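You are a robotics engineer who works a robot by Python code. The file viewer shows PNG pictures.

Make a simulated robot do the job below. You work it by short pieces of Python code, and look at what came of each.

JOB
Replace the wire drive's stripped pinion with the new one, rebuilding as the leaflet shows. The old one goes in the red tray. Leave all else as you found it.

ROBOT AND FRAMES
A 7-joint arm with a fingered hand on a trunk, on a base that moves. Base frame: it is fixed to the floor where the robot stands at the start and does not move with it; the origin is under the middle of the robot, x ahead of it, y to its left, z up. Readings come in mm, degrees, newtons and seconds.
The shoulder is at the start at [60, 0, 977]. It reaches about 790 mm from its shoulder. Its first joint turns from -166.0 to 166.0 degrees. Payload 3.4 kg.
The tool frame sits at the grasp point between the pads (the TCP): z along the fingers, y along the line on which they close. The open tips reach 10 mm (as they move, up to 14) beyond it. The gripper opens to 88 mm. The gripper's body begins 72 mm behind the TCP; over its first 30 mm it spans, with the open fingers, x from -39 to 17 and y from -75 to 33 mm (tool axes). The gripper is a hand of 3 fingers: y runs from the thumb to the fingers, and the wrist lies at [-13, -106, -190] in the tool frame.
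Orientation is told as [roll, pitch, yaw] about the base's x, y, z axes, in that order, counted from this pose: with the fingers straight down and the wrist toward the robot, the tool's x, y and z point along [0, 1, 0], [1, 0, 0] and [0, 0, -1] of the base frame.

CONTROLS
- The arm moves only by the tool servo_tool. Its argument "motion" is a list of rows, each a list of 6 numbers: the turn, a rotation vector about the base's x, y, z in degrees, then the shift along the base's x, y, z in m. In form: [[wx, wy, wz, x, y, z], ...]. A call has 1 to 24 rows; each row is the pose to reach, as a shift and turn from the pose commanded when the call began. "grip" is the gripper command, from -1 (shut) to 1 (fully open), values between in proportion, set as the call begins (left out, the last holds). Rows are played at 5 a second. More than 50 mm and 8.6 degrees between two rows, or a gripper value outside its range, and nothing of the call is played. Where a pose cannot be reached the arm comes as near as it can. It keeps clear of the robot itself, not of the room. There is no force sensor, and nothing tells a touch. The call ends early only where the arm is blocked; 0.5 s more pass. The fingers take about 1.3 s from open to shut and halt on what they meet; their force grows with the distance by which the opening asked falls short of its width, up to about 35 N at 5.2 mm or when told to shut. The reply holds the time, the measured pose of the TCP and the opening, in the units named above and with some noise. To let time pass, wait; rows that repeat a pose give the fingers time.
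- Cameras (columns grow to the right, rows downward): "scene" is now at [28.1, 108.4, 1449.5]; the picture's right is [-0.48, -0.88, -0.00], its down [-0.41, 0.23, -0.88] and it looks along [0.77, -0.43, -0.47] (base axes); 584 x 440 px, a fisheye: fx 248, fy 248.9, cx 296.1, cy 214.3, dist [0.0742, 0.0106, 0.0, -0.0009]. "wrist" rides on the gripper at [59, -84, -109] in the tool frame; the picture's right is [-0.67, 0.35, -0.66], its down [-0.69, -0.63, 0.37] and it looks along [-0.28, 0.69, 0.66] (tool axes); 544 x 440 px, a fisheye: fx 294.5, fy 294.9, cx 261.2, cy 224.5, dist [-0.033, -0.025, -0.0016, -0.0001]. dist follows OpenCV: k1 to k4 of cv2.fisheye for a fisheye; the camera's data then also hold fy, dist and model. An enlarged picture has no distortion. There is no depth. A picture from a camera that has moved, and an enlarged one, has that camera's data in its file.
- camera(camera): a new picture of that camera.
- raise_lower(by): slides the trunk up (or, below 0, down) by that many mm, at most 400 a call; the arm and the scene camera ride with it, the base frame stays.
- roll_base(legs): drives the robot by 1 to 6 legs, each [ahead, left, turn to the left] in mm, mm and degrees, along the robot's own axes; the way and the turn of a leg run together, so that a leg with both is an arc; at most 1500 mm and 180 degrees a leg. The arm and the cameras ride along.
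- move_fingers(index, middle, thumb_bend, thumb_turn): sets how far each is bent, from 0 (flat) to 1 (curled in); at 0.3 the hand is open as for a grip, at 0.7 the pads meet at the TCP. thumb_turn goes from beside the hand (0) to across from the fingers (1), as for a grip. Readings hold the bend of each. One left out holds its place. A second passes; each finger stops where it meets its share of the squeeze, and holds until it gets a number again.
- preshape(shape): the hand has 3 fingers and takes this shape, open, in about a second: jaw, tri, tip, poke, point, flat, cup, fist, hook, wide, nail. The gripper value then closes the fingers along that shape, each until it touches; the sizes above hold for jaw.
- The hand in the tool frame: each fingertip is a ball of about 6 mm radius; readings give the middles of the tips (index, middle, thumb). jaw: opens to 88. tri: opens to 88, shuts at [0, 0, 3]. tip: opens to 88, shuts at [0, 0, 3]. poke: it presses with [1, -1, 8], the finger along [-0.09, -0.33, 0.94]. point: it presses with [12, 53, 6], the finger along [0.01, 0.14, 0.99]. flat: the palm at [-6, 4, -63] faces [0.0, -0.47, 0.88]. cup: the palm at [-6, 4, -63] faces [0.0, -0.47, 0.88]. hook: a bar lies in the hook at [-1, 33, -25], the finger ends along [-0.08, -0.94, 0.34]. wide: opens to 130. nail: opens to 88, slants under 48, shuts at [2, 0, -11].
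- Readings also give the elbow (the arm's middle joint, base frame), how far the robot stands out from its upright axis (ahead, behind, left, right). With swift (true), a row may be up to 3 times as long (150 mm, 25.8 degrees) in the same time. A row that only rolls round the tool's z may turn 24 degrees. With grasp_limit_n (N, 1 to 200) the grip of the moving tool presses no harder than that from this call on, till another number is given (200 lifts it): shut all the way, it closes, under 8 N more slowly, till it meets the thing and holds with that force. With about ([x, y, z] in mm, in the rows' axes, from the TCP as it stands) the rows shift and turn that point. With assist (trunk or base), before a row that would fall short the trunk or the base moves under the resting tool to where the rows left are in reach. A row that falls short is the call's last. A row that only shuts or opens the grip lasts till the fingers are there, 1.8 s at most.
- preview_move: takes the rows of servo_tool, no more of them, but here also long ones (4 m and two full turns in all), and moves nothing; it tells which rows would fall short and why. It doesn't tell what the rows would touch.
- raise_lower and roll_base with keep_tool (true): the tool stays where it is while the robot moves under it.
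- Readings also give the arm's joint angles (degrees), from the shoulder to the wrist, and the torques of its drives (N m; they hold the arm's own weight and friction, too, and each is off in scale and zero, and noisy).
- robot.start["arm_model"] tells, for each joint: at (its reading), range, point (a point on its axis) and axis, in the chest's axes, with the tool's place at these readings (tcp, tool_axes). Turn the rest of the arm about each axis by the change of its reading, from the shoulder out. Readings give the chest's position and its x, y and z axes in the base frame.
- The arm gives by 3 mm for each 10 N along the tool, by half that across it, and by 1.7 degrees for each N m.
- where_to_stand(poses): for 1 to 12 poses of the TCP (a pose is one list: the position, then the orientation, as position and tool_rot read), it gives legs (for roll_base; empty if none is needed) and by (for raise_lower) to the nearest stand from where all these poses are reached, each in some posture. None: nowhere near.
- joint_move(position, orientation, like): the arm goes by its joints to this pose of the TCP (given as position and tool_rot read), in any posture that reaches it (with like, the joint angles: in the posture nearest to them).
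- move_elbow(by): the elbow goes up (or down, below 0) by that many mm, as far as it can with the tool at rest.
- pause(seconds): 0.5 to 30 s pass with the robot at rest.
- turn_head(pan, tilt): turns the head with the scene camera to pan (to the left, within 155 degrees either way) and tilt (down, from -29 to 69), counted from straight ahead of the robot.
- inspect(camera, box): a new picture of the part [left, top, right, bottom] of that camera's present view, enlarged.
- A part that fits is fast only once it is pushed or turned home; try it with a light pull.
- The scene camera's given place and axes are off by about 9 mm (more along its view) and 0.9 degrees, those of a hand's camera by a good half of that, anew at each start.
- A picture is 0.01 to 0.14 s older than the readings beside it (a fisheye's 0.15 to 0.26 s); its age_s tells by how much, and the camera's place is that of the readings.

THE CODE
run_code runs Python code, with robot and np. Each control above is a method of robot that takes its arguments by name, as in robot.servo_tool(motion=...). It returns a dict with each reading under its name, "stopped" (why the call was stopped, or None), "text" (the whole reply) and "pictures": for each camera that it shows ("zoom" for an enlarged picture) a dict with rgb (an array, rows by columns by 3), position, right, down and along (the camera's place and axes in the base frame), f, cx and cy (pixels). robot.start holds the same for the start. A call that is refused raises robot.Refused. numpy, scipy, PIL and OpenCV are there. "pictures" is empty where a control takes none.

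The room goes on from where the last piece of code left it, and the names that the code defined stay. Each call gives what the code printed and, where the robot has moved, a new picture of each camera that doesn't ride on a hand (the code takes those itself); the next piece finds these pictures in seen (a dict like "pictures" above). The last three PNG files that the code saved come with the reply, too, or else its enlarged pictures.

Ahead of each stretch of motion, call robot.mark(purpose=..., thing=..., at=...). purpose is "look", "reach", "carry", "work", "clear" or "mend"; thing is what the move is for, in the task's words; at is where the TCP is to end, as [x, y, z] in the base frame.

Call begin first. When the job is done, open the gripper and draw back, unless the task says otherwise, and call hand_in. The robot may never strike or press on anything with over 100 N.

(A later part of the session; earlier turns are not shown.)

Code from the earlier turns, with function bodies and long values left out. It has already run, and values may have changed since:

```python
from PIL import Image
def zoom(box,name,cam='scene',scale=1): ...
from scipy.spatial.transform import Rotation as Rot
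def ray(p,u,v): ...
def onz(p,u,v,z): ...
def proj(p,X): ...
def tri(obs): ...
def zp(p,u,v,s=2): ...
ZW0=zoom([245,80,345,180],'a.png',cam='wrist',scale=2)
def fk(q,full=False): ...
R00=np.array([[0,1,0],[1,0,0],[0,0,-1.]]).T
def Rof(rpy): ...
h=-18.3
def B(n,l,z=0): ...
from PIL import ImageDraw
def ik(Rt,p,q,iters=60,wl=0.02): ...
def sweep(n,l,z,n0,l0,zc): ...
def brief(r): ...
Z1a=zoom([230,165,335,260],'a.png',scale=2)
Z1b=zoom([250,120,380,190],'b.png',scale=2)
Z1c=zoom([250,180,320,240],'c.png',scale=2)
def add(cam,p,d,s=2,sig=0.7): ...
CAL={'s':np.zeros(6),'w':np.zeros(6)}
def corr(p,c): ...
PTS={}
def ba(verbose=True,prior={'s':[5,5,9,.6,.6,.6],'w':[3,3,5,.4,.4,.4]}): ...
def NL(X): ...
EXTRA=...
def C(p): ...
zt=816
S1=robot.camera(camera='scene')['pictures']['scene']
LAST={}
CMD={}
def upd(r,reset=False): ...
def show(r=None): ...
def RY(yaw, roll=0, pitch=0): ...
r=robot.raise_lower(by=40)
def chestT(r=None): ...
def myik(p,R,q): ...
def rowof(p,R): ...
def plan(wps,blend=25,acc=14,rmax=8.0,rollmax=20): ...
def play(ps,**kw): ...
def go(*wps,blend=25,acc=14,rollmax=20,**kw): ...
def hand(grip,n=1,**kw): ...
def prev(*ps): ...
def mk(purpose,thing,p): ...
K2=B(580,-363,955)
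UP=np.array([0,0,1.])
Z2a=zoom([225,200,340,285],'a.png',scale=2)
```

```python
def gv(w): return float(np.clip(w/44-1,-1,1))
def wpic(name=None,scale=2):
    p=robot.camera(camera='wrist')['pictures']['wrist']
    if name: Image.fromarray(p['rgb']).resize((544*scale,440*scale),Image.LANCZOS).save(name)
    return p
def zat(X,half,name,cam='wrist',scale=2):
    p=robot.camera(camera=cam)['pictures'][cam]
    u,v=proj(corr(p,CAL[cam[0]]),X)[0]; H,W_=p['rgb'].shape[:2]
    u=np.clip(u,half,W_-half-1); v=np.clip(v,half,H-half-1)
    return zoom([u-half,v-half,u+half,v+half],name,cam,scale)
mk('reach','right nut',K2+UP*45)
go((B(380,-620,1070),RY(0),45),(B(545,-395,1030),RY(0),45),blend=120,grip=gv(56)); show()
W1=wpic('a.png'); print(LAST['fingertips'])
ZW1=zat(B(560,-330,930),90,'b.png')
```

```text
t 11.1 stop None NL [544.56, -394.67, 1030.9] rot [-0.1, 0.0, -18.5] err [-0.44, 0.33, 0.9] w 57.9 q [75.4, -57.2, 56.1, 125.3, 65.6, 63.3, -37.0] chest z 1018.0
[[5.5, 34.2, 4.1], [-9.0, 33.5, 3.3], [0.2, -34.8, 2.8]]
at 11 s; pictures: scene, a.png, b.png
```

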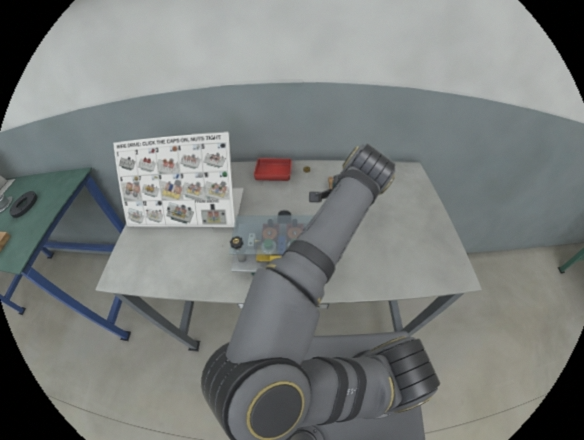

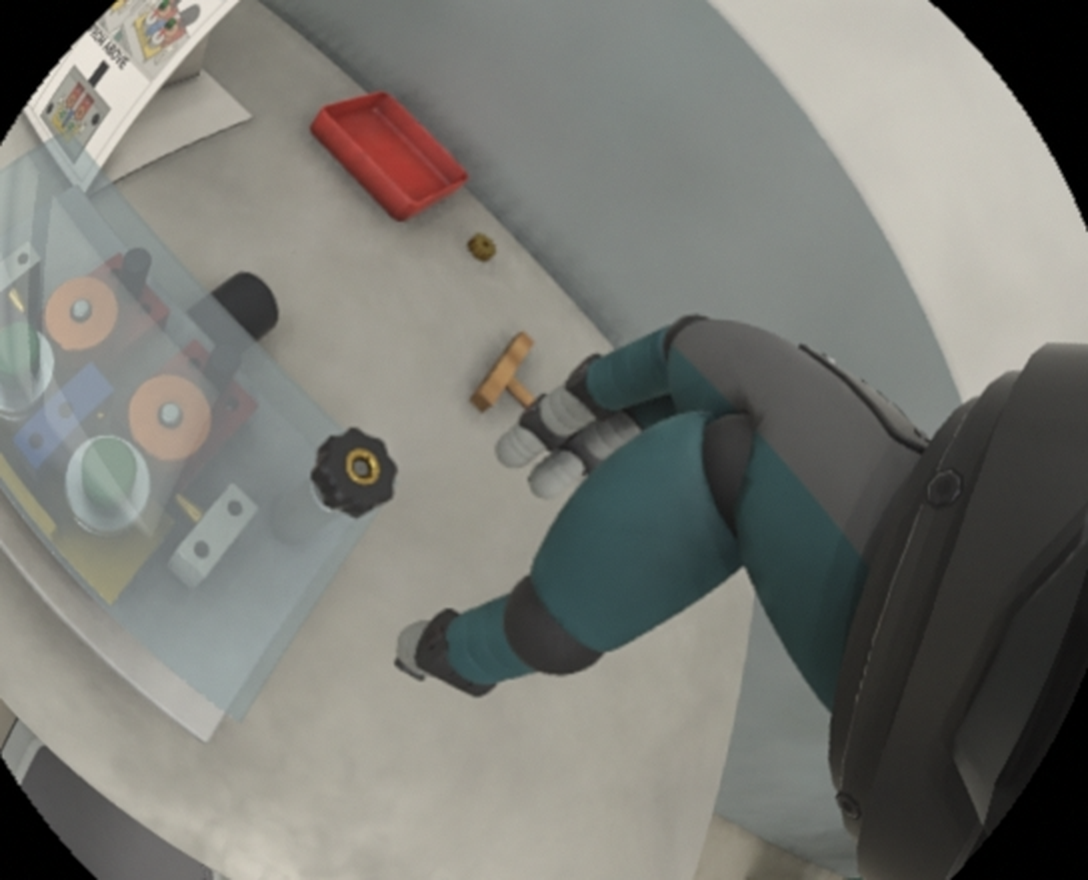

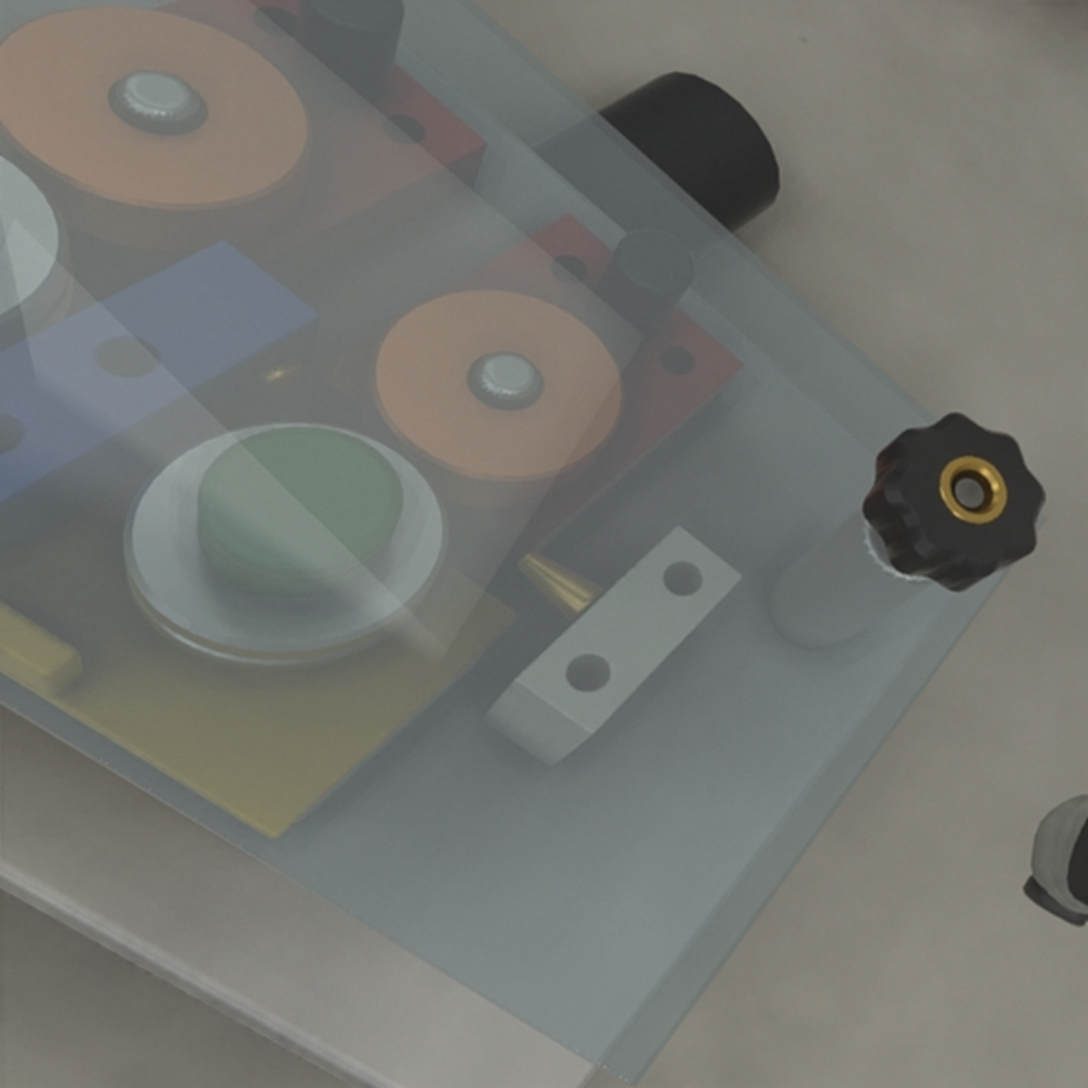

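```python
add('s',Z2a,dict(k1=(125,562),k2=(988,309),cFL=(48,689),cFR=(1093,682),cBL=(127,311),pL=(463,474),pR=(710,471),b1=(579,641),b2=(581,581),wR1=(891,576),wR2=(887,503),wL1=(274,581),wL2=(285,509),capL=(448,571),capR=(710,569),yFL=(327,750),yFR=(835,747),rLL=(429,418),rRL=(663,416),bBL=(553,510),bBR=(617,510),pFL=(70,853),pFR=(1097,848),wRf=(922,599)))
add('w',ZW1,dict(k2=(973,489),pR=(508,374),pL=(156,94),b2=(127,356),wR1=(588,672),wR2=(683,578),rRL=(570,268),rRR=(678,360),bBL=(223,241),bBR=(318,313),yFR=(276,835),wRf=(590,733),capR=(303,497)),sig=1)
add('s',Z2a,dict(rRR=(760,414))); add('s',Z1a,dict(rRR=(777,441)))
ZW1b=zat(B(900,-370,830),50,'b.png')
sd=ba()
for n in ('k1','k2','capR','pR','wR1'): print(n,NL(PTS[n]),sd[n])
K2=PTS['k2'].copy()
go((K2+UP*38,RY(-110),30)); show()
W2=wpic('a.png'); ZW2=zat(K2-UP*15,90,'c.png')
```

```text
cal [-7.52, 11.19, 8.39, -0.15, -0.84, -0.05] [5.06, 4.71, -2.54, 0.27, -0.11, -0.12] sd [3.41, 2.73, 3.35, 0.19, 0.12, 0.14, 2.29, 2.84, 3.17, 0.14, 0.13, 0.17]
rms 0.5927831243315799 big []
k1 [ 501.2 -149.8  960.6] [2.6 3.4 2.7]
k2 [ 583.1 -365.   960.6] [2.2 3.1 2.8]
capR [ 522.6 -291.5  927.9] [2.4 3.2 2.7]
pR [ 563.7 -291.   915.6] [2.4 3.2 2.8]
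wR1 [ 531.2 -339.4  912.5] [2.3 3.1 2.8]
t 15.4 stop None NL [585.24, -364.47, 999.7] rot [0.1, -0.1, -128.1] err [2.15, 0.57, 1.14] w 57.9 q [109.5, -65.9, 86.3, 74.4, 29.9, 105.5, 94.6] chest z 1016.1
at 15 s; pictures: scene, b.png, a.png, c.png
```

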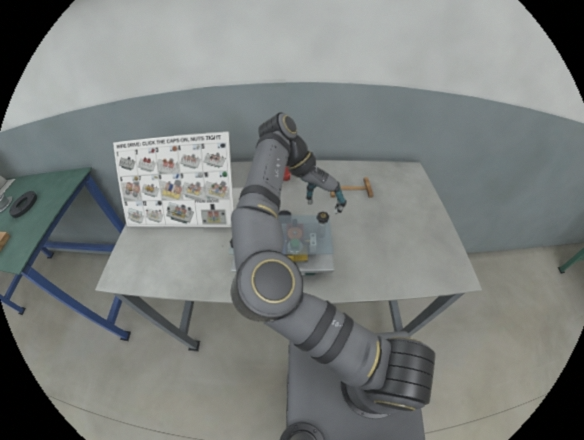

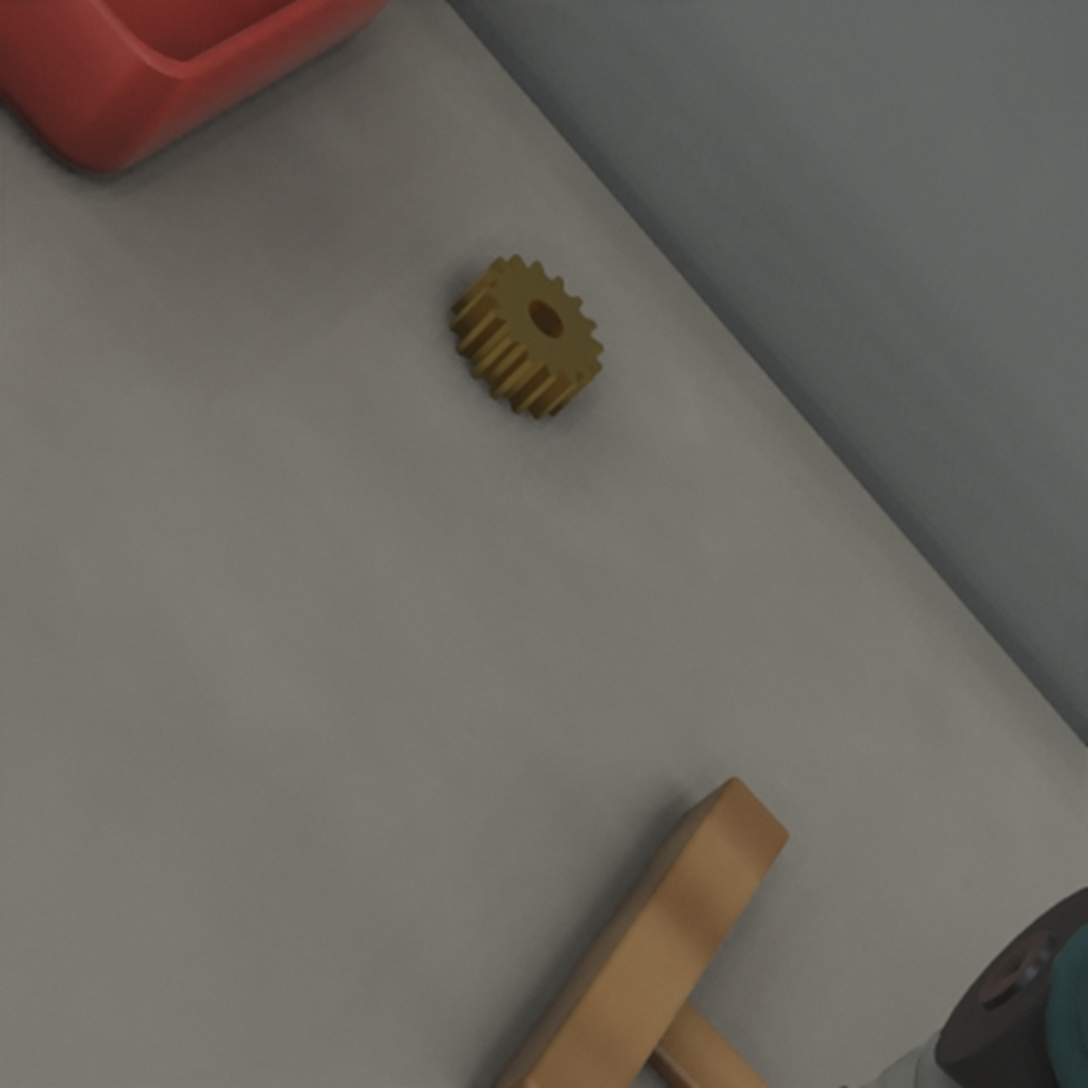

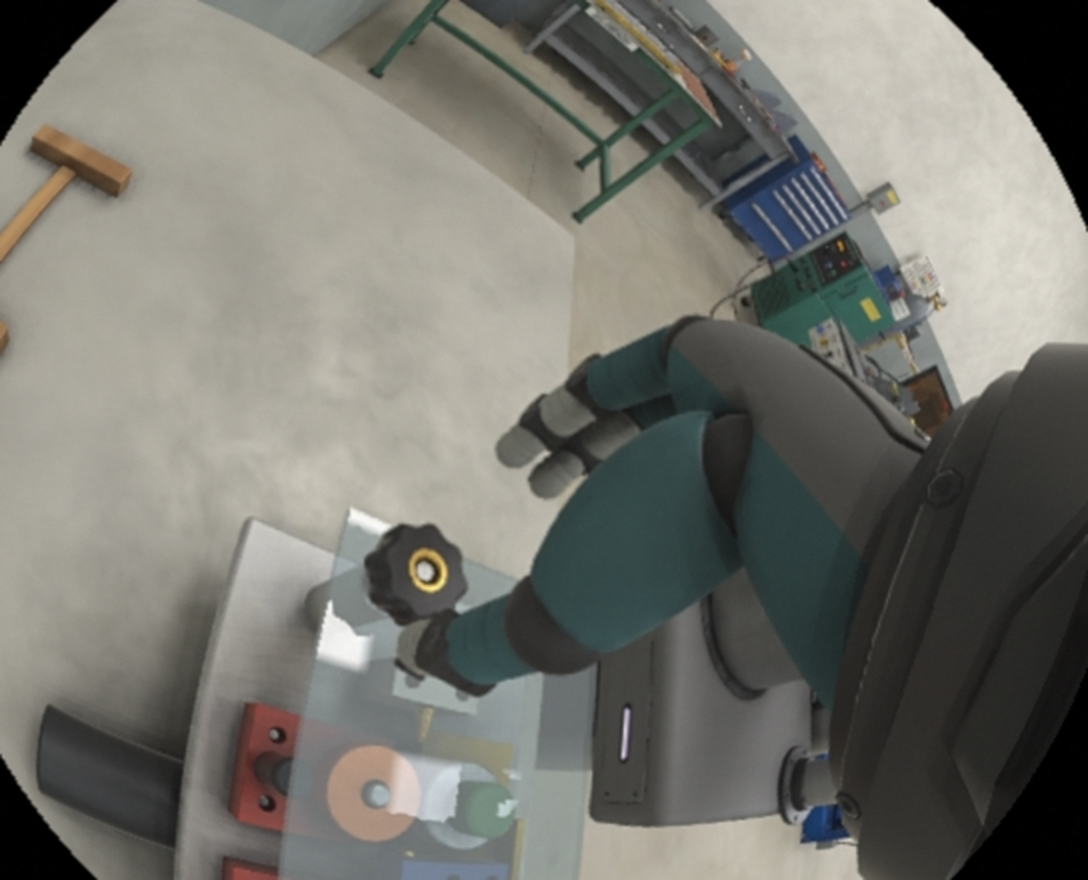

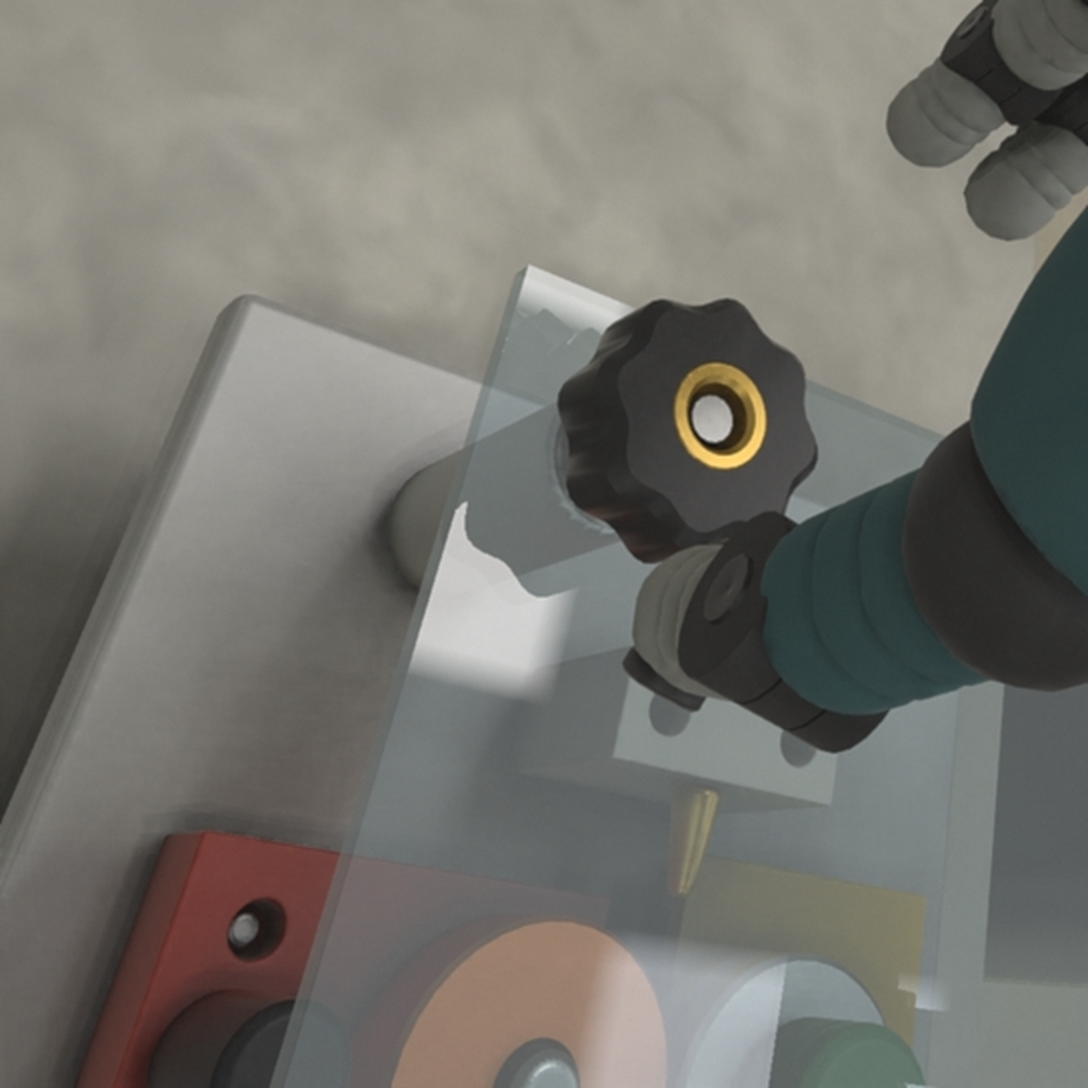

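```python
add('w',ZW1b,dict(pin=(546,318),r5=(735,777)),sig=1)
add('w',ZW2,dict(k2=(720,415),rRR=(256,929),wR2=(671,713),wR1=(800,745),cBR=(528,265),yFR=(926,895),rBR=(204,833)),sig=1)
add('w',ZW1,dict(rBR=(743,365)),sig=1); add('s',Z2a,dict(rBR=(795,389))); add('s',Z1a,dict(rBR=(813,416)))
ZW2b=zat(B(560,-290,915),55,'b.png')
ZS3=zat(K2+UP*25,40,'c.png','scene')
sd=ba()
for n in ('k1','k2','capR','pR','wR1','pin','r1'): print(n,NL(PTS[n]),sd[n])
def tips(r=None):
    r=r or LAST
    return np.array(r['position'])+np.array(r['fingertips'])@Rof(r['tool_rot']).T
print(proj(C(ZW2),tips())*2+.5, proj(C(ZS3),tips())*2+.5, proj(C(ZS3),PTS['k2'])*2+.5)
```

```text
cal [-6.26, 13.5, 3.32, 0.02, -0.94, -0.24] [6.53, 5.52, -6.65, 0.29, -0.27, -0.2] sd [1.02, 1.66, 1.97, 0.1, 0.09, 0.09, 1.44, 0.83, 1.56, 0.08, 0.1, 0.11]
rms 0.6127217406025692 big [('capL', 2, [2.5, -1.1])]
k1 [ 497.3 -149.8  963.2] [0.6 0.6 2.1]
k2 [ 580.5 -365.1  963.2] [0.3 0.3 2.1]
capR [ 519.2 -291.6  930.8] [0.5 0.4 2.1]
pR [ 560.2 -291.   918.7] [0.5 0.5 2.2]
wR1 [ 527.9 -339.5  915.5] [0.4 0.3 2.1]
pin [ 948.7 -333.8  834.7] [1.9 1.1 2.5]
r1 [ 792.5 -415.9  836.4] [1.2 1.1 2.5]
[[ 923.1  114.7]
 [1000.6  193.3]
 [ 698.6  610.1]] [[781.  566.2]
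 [757.1 619.5]
 [395.5 486.5]] [[575.3 682.7]]
at 15 s; pictures: b.png, c.png
```

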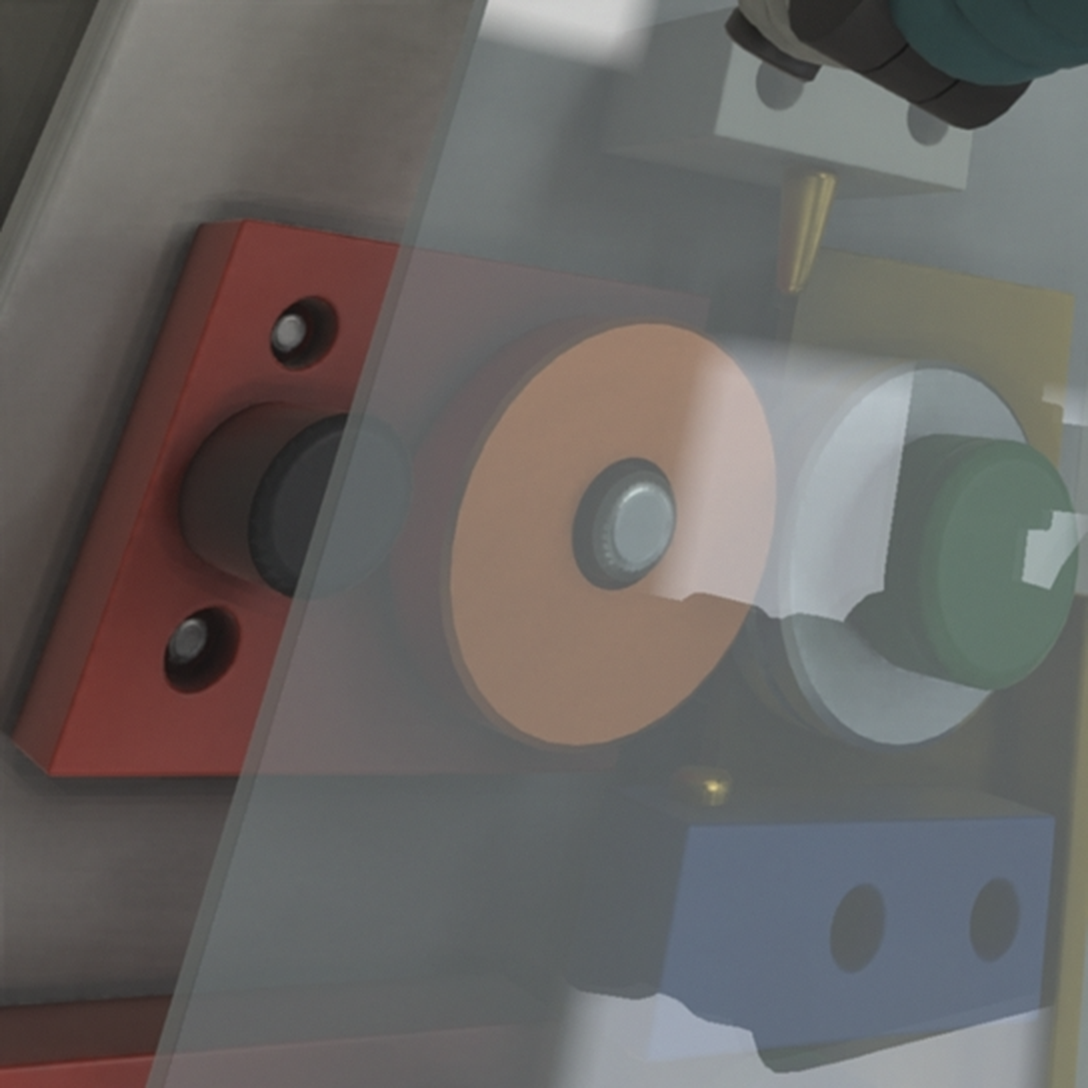

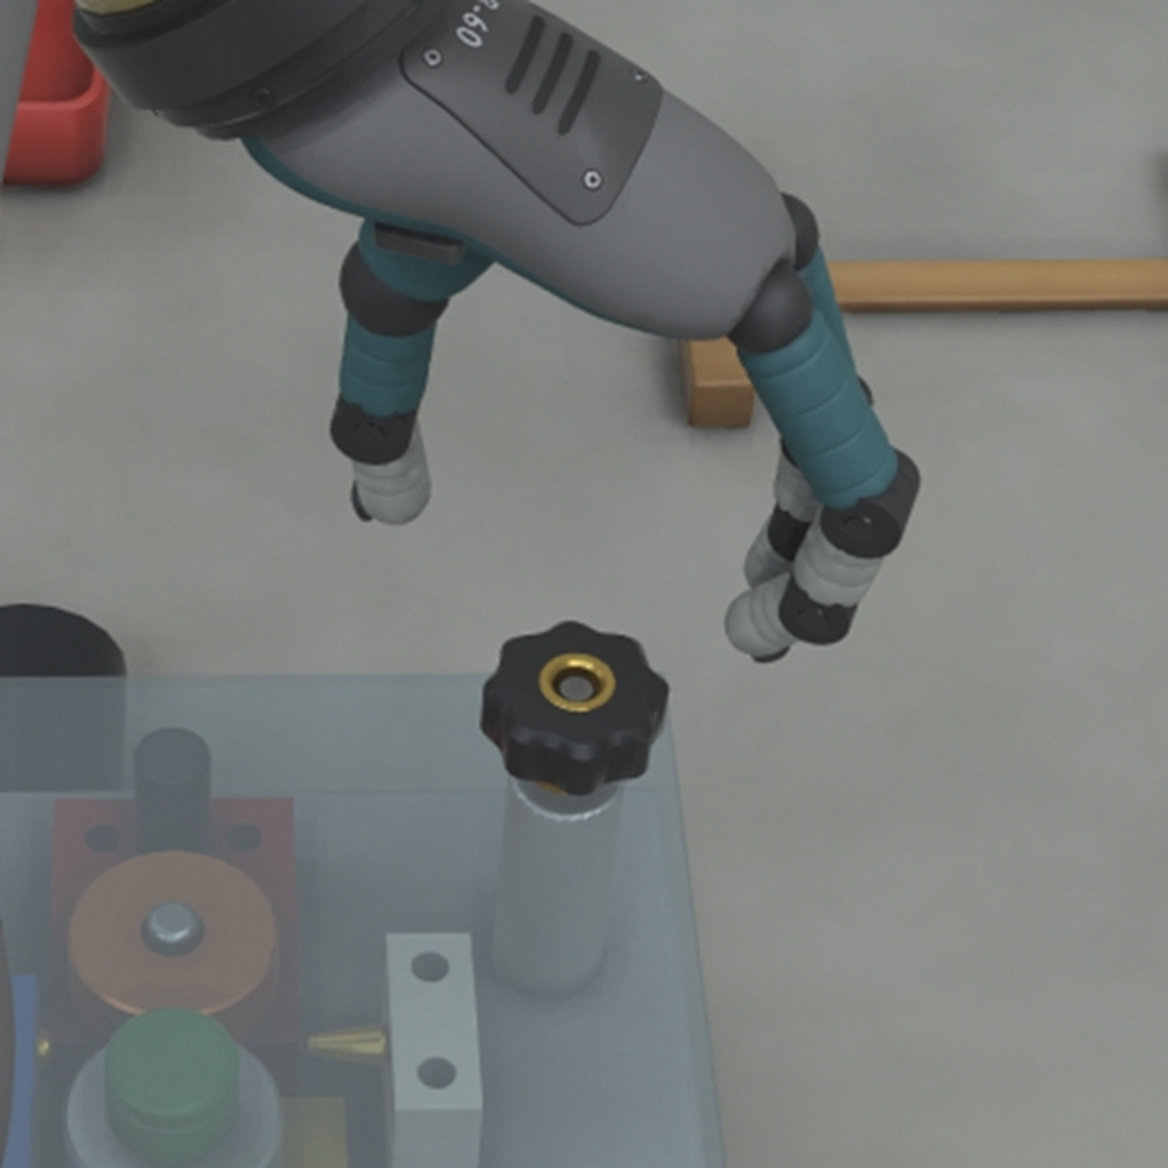

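```python
add('w',ZW2b,dict(rRR=(305,332),rRL=(202,649),pR=(641,521),b2=(858,928),b1=(995,919),bBR=(690,826),rBR=(243,220),wR2=(780,84)),sig=1)
add('s',ZS3,dict(k2=(577,683),wR1=(436,1073),wR2=(430,967),rRR=(244,837),rRL=(102,838),pR=(172,922),rBR=(294,798),wRf=(481,1108)),sig=1)
add('w',ZW2,dict(tI3=(931,122),tM3=(1010,196)),sig=2); add('s',ZS3,dict(tM3=(757,622),tI3=(775,562)),sig=2)
T3=tips().copy(); PTS['tI3']=T3[0];PTS['tM3']=T3[1]
EXTRA.append(lambda P:np.r_[P['tI3']-T3[0],P['tM3']-T3[1]]/0.5)
sd=ba()
for n in ('k1','k2','capR','pR','wR1','pin','r1','cFL','cFR','cBL','pFL','b1','yFR'): print(n,NL(PTS[n]),sd[n])
def circ(c,r,n=72):
    a=np.linspace(0,2*np.pi,n+1); return np.array(c)+np.stack([r*np.cos(a),r*np.sin(a),0*a],1)
def over(p,curves,name,scale=2,crop=None,dots=True):
    im=Image.fromarray(p['rgb']); im=im.resize((im.width*scale,im.height*scale),Image.LANCZOS); d=ImageDraw.Draw(im)
    cols=['red','lime','cyan','yellow','magenta','orange','white']
    for i,c in enumerate(curves):
        uv=(proj(C(p),c)+.5)*scale-.5
        for u,v in uv: d.ellipse([u-1,v-1,u+1,v+1],fill=cols[i%7])
    if crop: im=im.crop(crop)
    im.save(name); return im
k=PTS['k1']
over(ZW0,[circ(k-UP*1.5,17),circ(k-UP*13,17),circ(k-UP*21,8),circ(k-UP*25,10)],'a.png',scale=4,crop=(780,200,1400,820))
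k=PTS['k2']
over(ZW2,[circ(k-UP*1.5,17),circ(k-UP*13,17),circ(k,6)],'b.png',scale=4,crop=(1000,500,1750,1250))
```

```text
cal [-6.45, 13.79, 3.91, 0.01, -0.92, -0.21] [5.84, 5.61, -5.96, 0.26, -0.22, -0.21] sd [0.93, 1.1, 1.24, 0.1, 0.08, 0.08, 0.56, 0.46, 0.6, 0.07, 0.1, 0.1]
rms 0.6817260391304661 big [('capL', 2, [2.4, -1.0])]
k1 [ 497.6 -149.9  962.5] [0.5 0.5 0.6]
k2 [ 580.6 -365.3  962.4] [0.3 0.3 0.6]
capR [ 519.4 -291.8  930. ] [0.4 0.4 0.7]
pR [ 560.2 -291.5  918.1] [0.3 0.4 0.6]
wR1 [ 528.1 -339.7  914.7] [0.3 0.3 0.7]
pin [ 949.1 -334.3  833.7] [1.8 1.1 1.6]
r1 [ 792.8 -416.3  835.4] [1.2 1.  1.3]
cFL [ 475.8 -130.4  939.7] [0.6 0.6 0.7]
cFR [ 478.8 -386.1  939.7] [0.4 0.4 0.7]
cBL [ 599.6 -128.6  939.9] [0.7 0.6 0.7]
pFL [ 465.4 -124.8  878.6] [0.7 0.6 0.7]
b1 [ 504.5 -258.   918.6] [0.4 0.4 0.6]
yFR [ 485.7 -324.3  898.1] [0.4 0.3 0.7]
at 15 s; pictures: a.png, b.png
```

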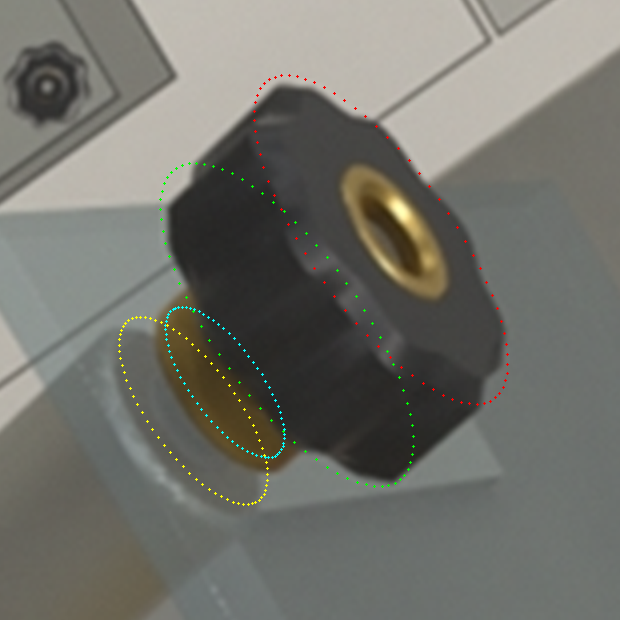

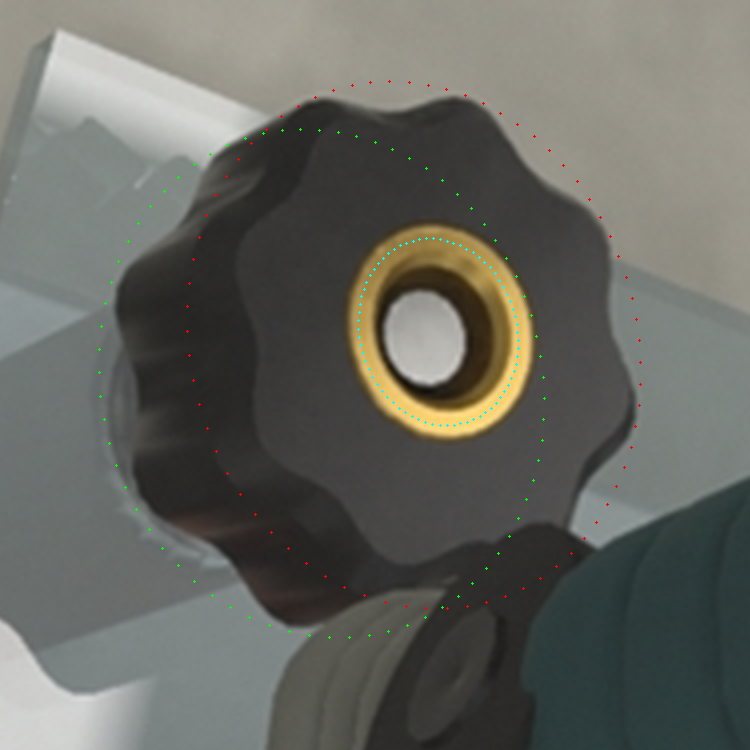

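```python
def err(): return np.array(LAST['position'])-CMD['p']
def tcp_for(c,R,off=(-0.9,0,3.5)): return np.array(c)-R@np.array(off)
K2=PTS['k2'].copy(); K2[2]=955.5
E=err(); R=RY(-110)
mk('reach','right nut',tcp_for(K2,R))
go((tcp_for(K2,R)-E,R,15),grip=gv(46)); show(); print(NL(tcp_for(K2,R)),LAST['fingertips'])
p=zat(K2,55,'a.png')
```

```text
t 16.8 stop None NL [580.78, -366.26, 956.9] rot [0.1, -0.1, -128.1] err [1.43, -0.06, -0.96] w 45.0 q [106.8, -66.0, 91.5, 80.9, 29.4, 98.9, 98.0] chest z 1016.1
[ 581.5 -365.6  959. ] [[5.5, 28.6, 3.2], [-9.2, 29.2, 2.7], [0.3, -29.9, 1.8]]
at 17 s; pictures: scene, a.png
```

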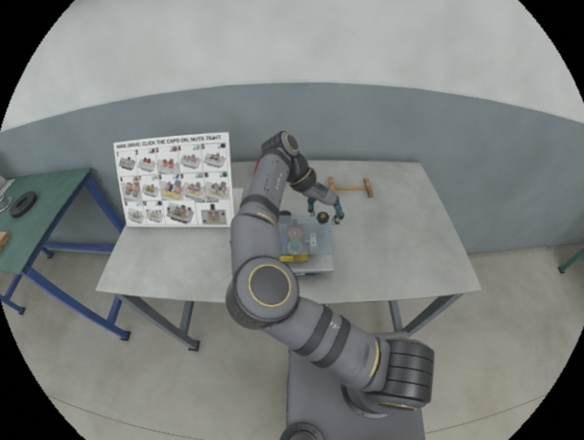

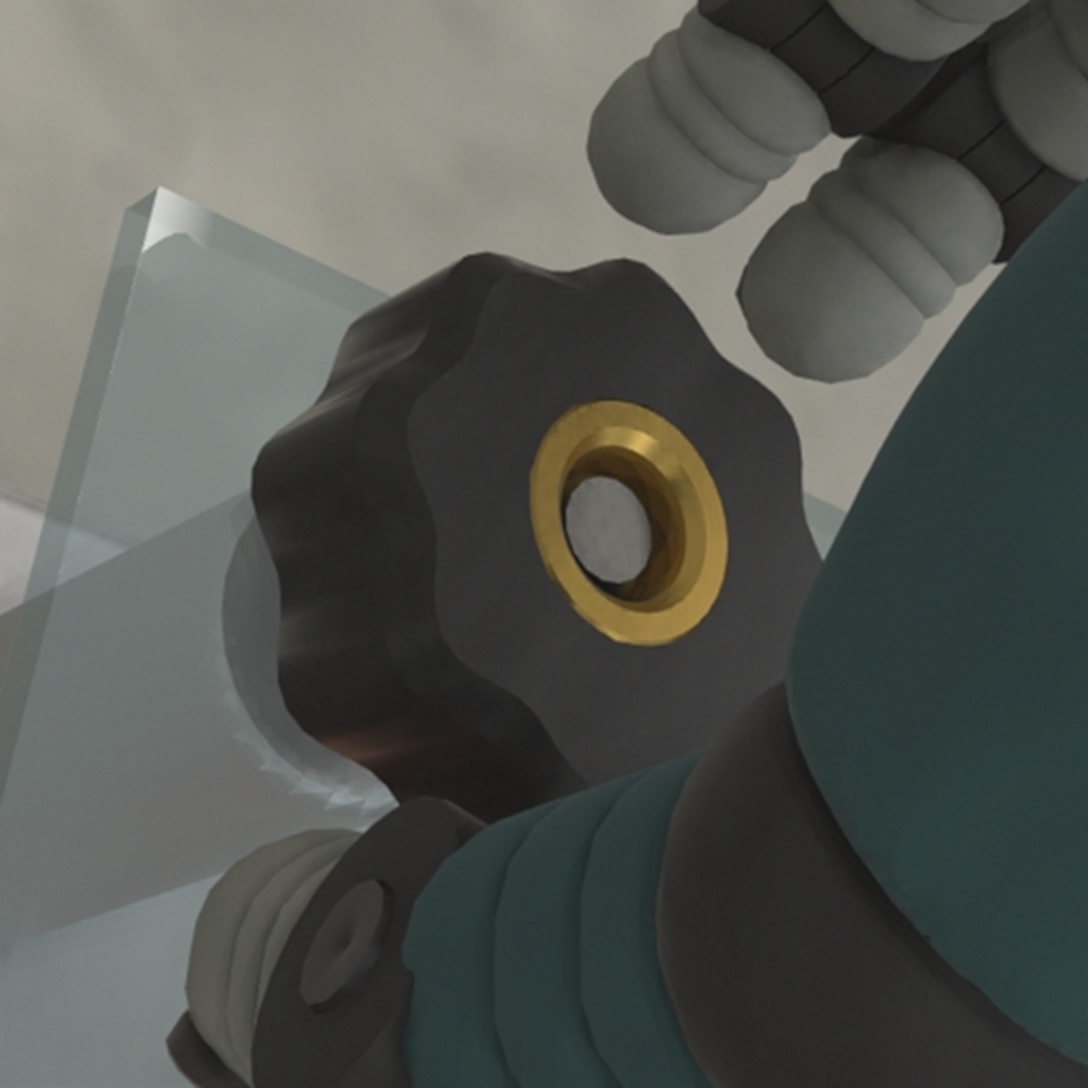

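```python
r=robot.camera(camera='wrist'); print(r.keys()); print(r.get('position'),LAST['position'])
add('w',p,dict(k2=(628,523),cBR=(160,187)),sig=1.5)
hand(-1,grasp_limit_n=25); show(); print(LAST['fingertips'],LAST['bend'],LAST['joint torques'])
p=zat(K2,55,'a.png')
```

```text
dict_keys(['stopped', 'text', 'taken', 'pictures'])
None [436.4, -530.1, 956.9]
t 18.3 stop None NL [580.59, -366.01, 956.4] rot [0.1, -0.1, -128.1] err [1.24, 0.19, -1.46] w 22.4 q [106.8, -66.0, 91.5, 80.9, 29.4, 98.9, 98.1] chest z 1016.0
[[3.7, 17.5, 2.7], [-9.5, 16.7, 2.4], [-0.6, -18.8, 1.4]] [0.6, 0.61, 0.57, 1.0] [0.68, 9.97, -5.7, -2.45, -0.55, -0.02, 0.09]
at 18 s; pictures: scene, a.png
```

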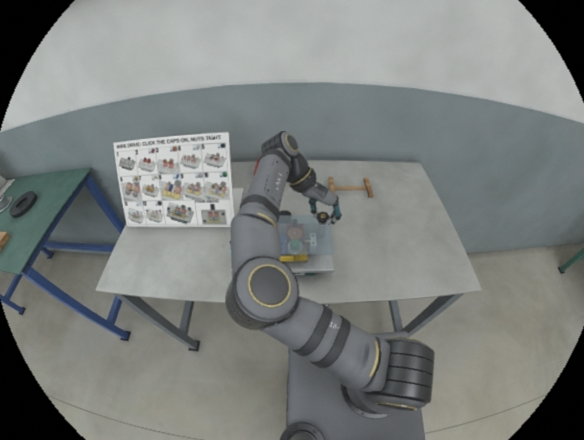

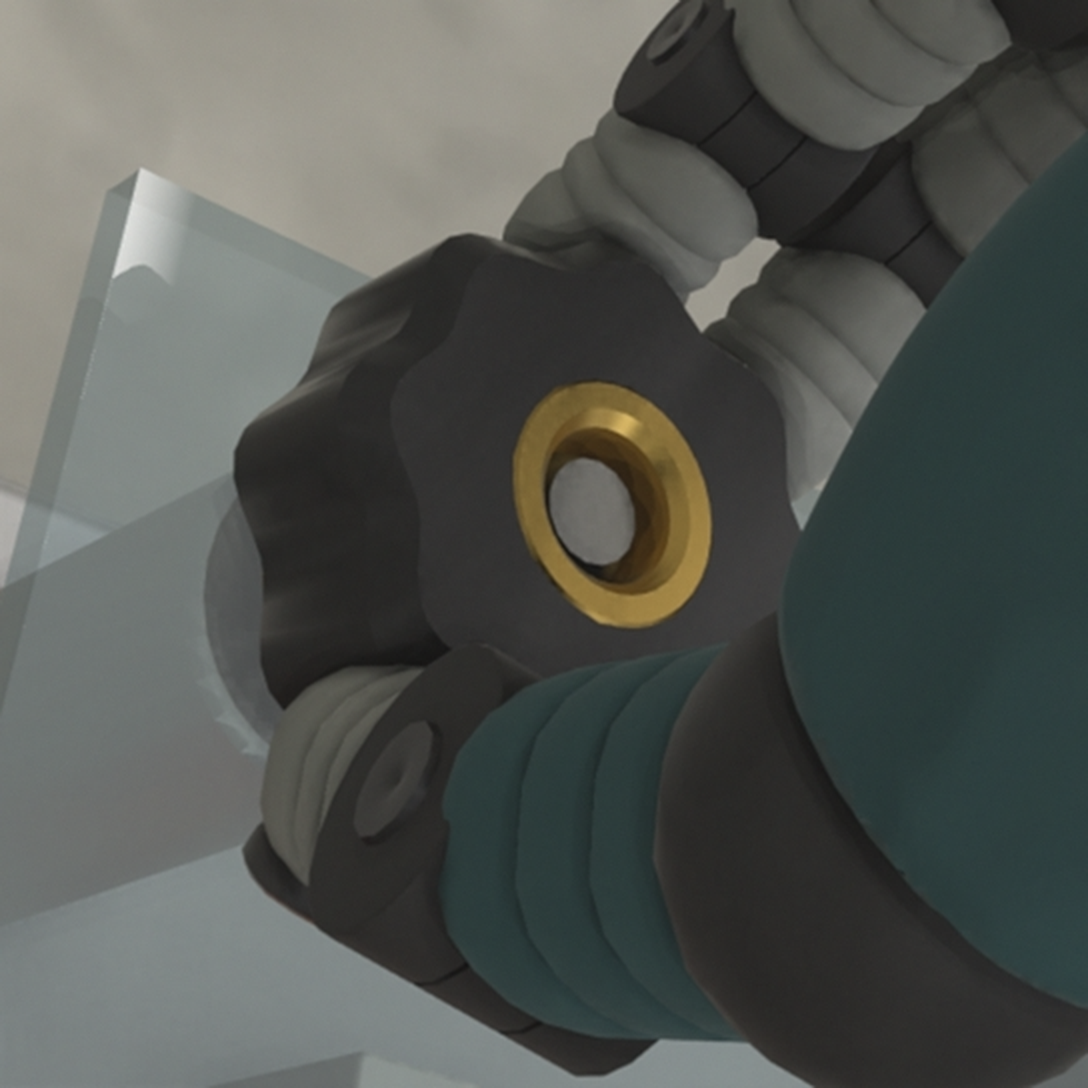

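```python
def meas(): return np.array(LAST['position']),Rof(LAST['tool_rot'])
def yawnow():
    return (Rot.from_matrix(CMD['R']@R00.T).as_euler('xyz',degrees=True)[2]-h+180)%360-180
def angles(y0,y1,vmax=18,acc=7):
    D=abs(y1-y0); ss=np.linspace(0,D,400); v=np.minimum(vmax,np.minimum(np.sqrt(9+2*acc*ss),np.sqrt(4+2*acc*(D-ss))))
    t=np.r_[0,np.cumsum(np.diff(ss)/((v[1:]+v[:-1])/2))]; n=int(np.ceil(t[-1]))
    return y0+np.sign(y1-y0)*np.interp(t[-1]*np.arange(1,n+1)/n,t,ss)
def stroke(c,off,y0,y1,dz,Ef,vmax=18,**kw):
    ps=[]
    for y in angles(y0,y1,vmax):
        R=RY(y); ps.append((np.array(c)+UP*dz*(y-y0)/(y1-y0)-R@np.array(off)-Ef(y),R))
    return play(ps,**kw)
def mkE(tab):
    ys=sorted(tab); A=np.array([B(*tab[y]) for y in ys])
    return lambda y:np.array([np.interp(y,ys,A[:,i]) for i in range(3)])
pm,Rm=meas(); c2=PTS['k2'].copy(); c2[2]=pm[2]; off=Rm.T@(c2-pm); print(off)
E2=mkE({-110:NL(err()),0:(-0.4,0.3,-1),110:(0,0,-1)})
mk('work','right nut',c2)
stroke(c2,off,-110,110,1.5,E2); show(); print(LAST['fingertips'],LAST['joint torques'])
pm,Rm=meas(); print('axis in tool',Rm.T@(PTS['k2']-pm))
pA=zat(K2,55,'a.png'); wpic('b.png'); pS=zat(K2,30,'c.png','scene')
```

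```text
[-0.2 -0.7 -0. ]
t 21.9 stop None NL [577.77, -366.42, 960.4] rot [0.3, -0.1, 91.9] err [-2.48, -1.66, 1.5] w 20.3 q [31.7, 30.7, 43.7, 89.2, 16.1, 76.3, -106.0] chest z 1017.0
[[6.5, 13.4, 3.3], [-9.3, 16.9, 3.1], [-1.8, -19.2, 1.9]] [-0.43, -6.66, 2.58, -6.46, 0.57, -2.06, -0.31]
axis in tool [-3.1  0.  -2. ]
at 22 s; pictures: scene, a.png, b.png, c.png
```

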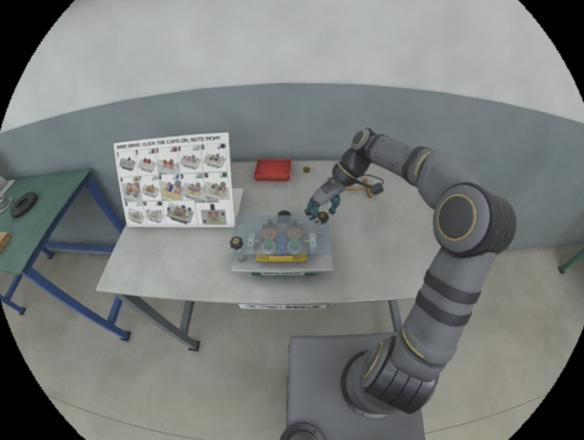

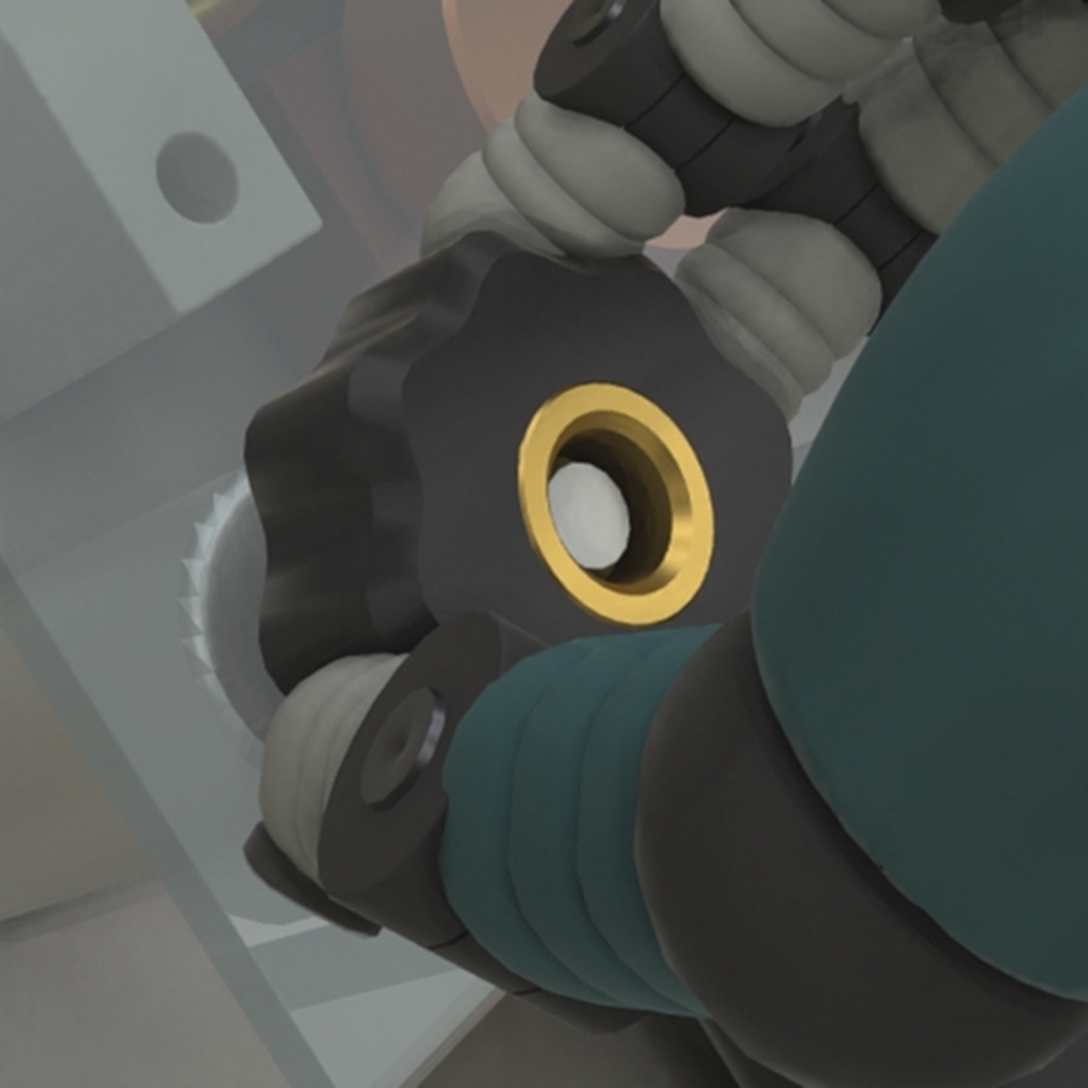

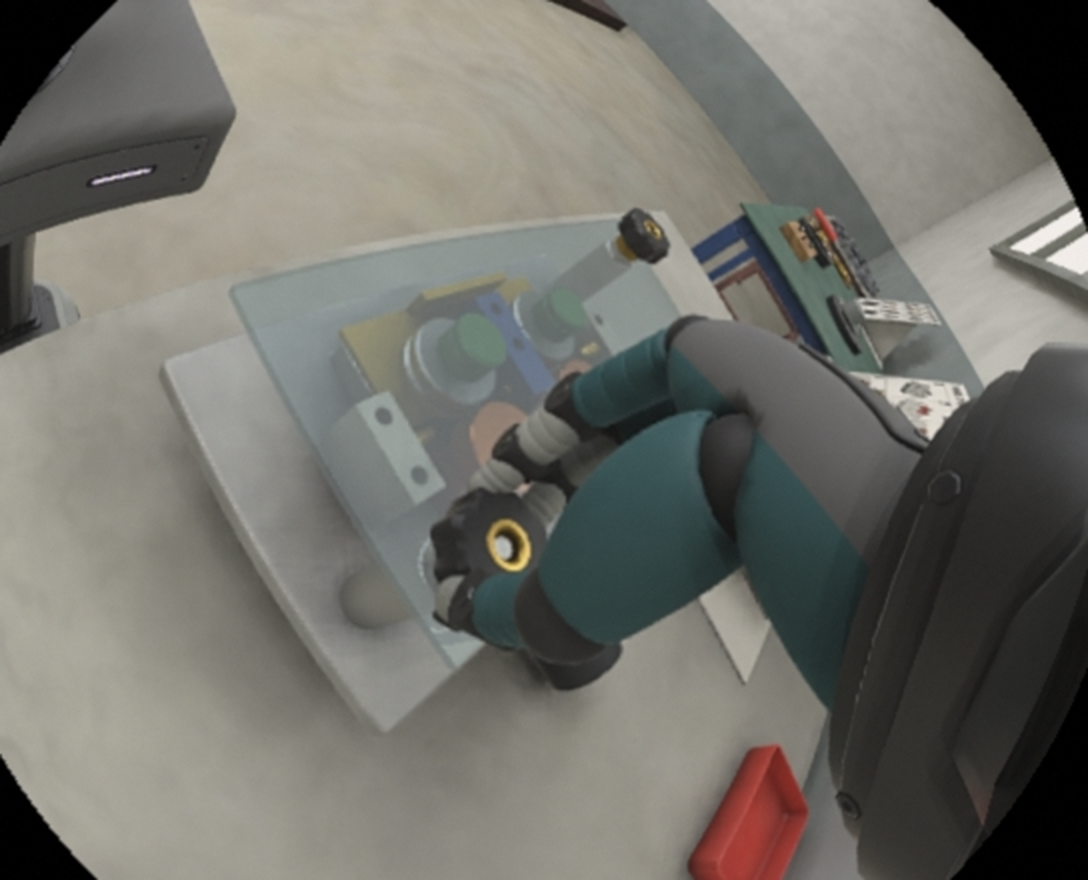

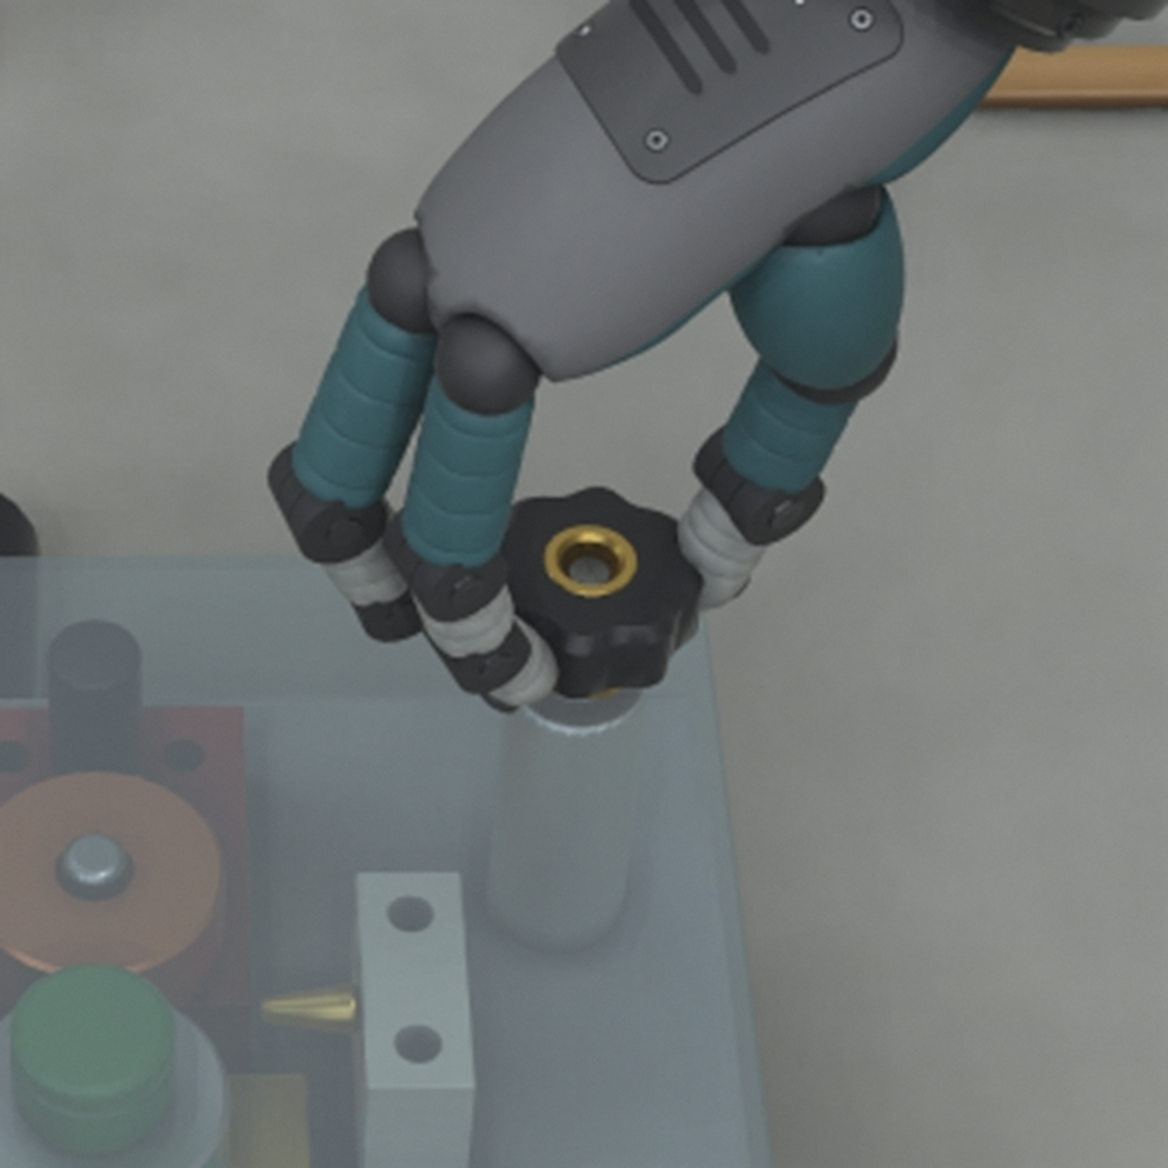

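```python
def zaxis(p,u,v,X):
    o,d=ray(*zp(C(p),u,v)); t=((np.array(X[:2])-o[:2])@d[:2])/(d[:2]@d[:2]); Y=o+t*d; return Y[2],np.linalg.norm(Y[:2]-X[:2])
print(zaxis(pA,616,503,PTS['k2']),zaxis(pS,591,561,PTS['k2']))
ZW4=zat(B(520,-270,925),90,'a.png')
```

```text
(np.float64(960.6235190317606), np.float64(0.36193956423362184)) (np.float64(963.4023102203605), np.float64(0.26529585521656895))
at 22 s; pictures: a.png
```

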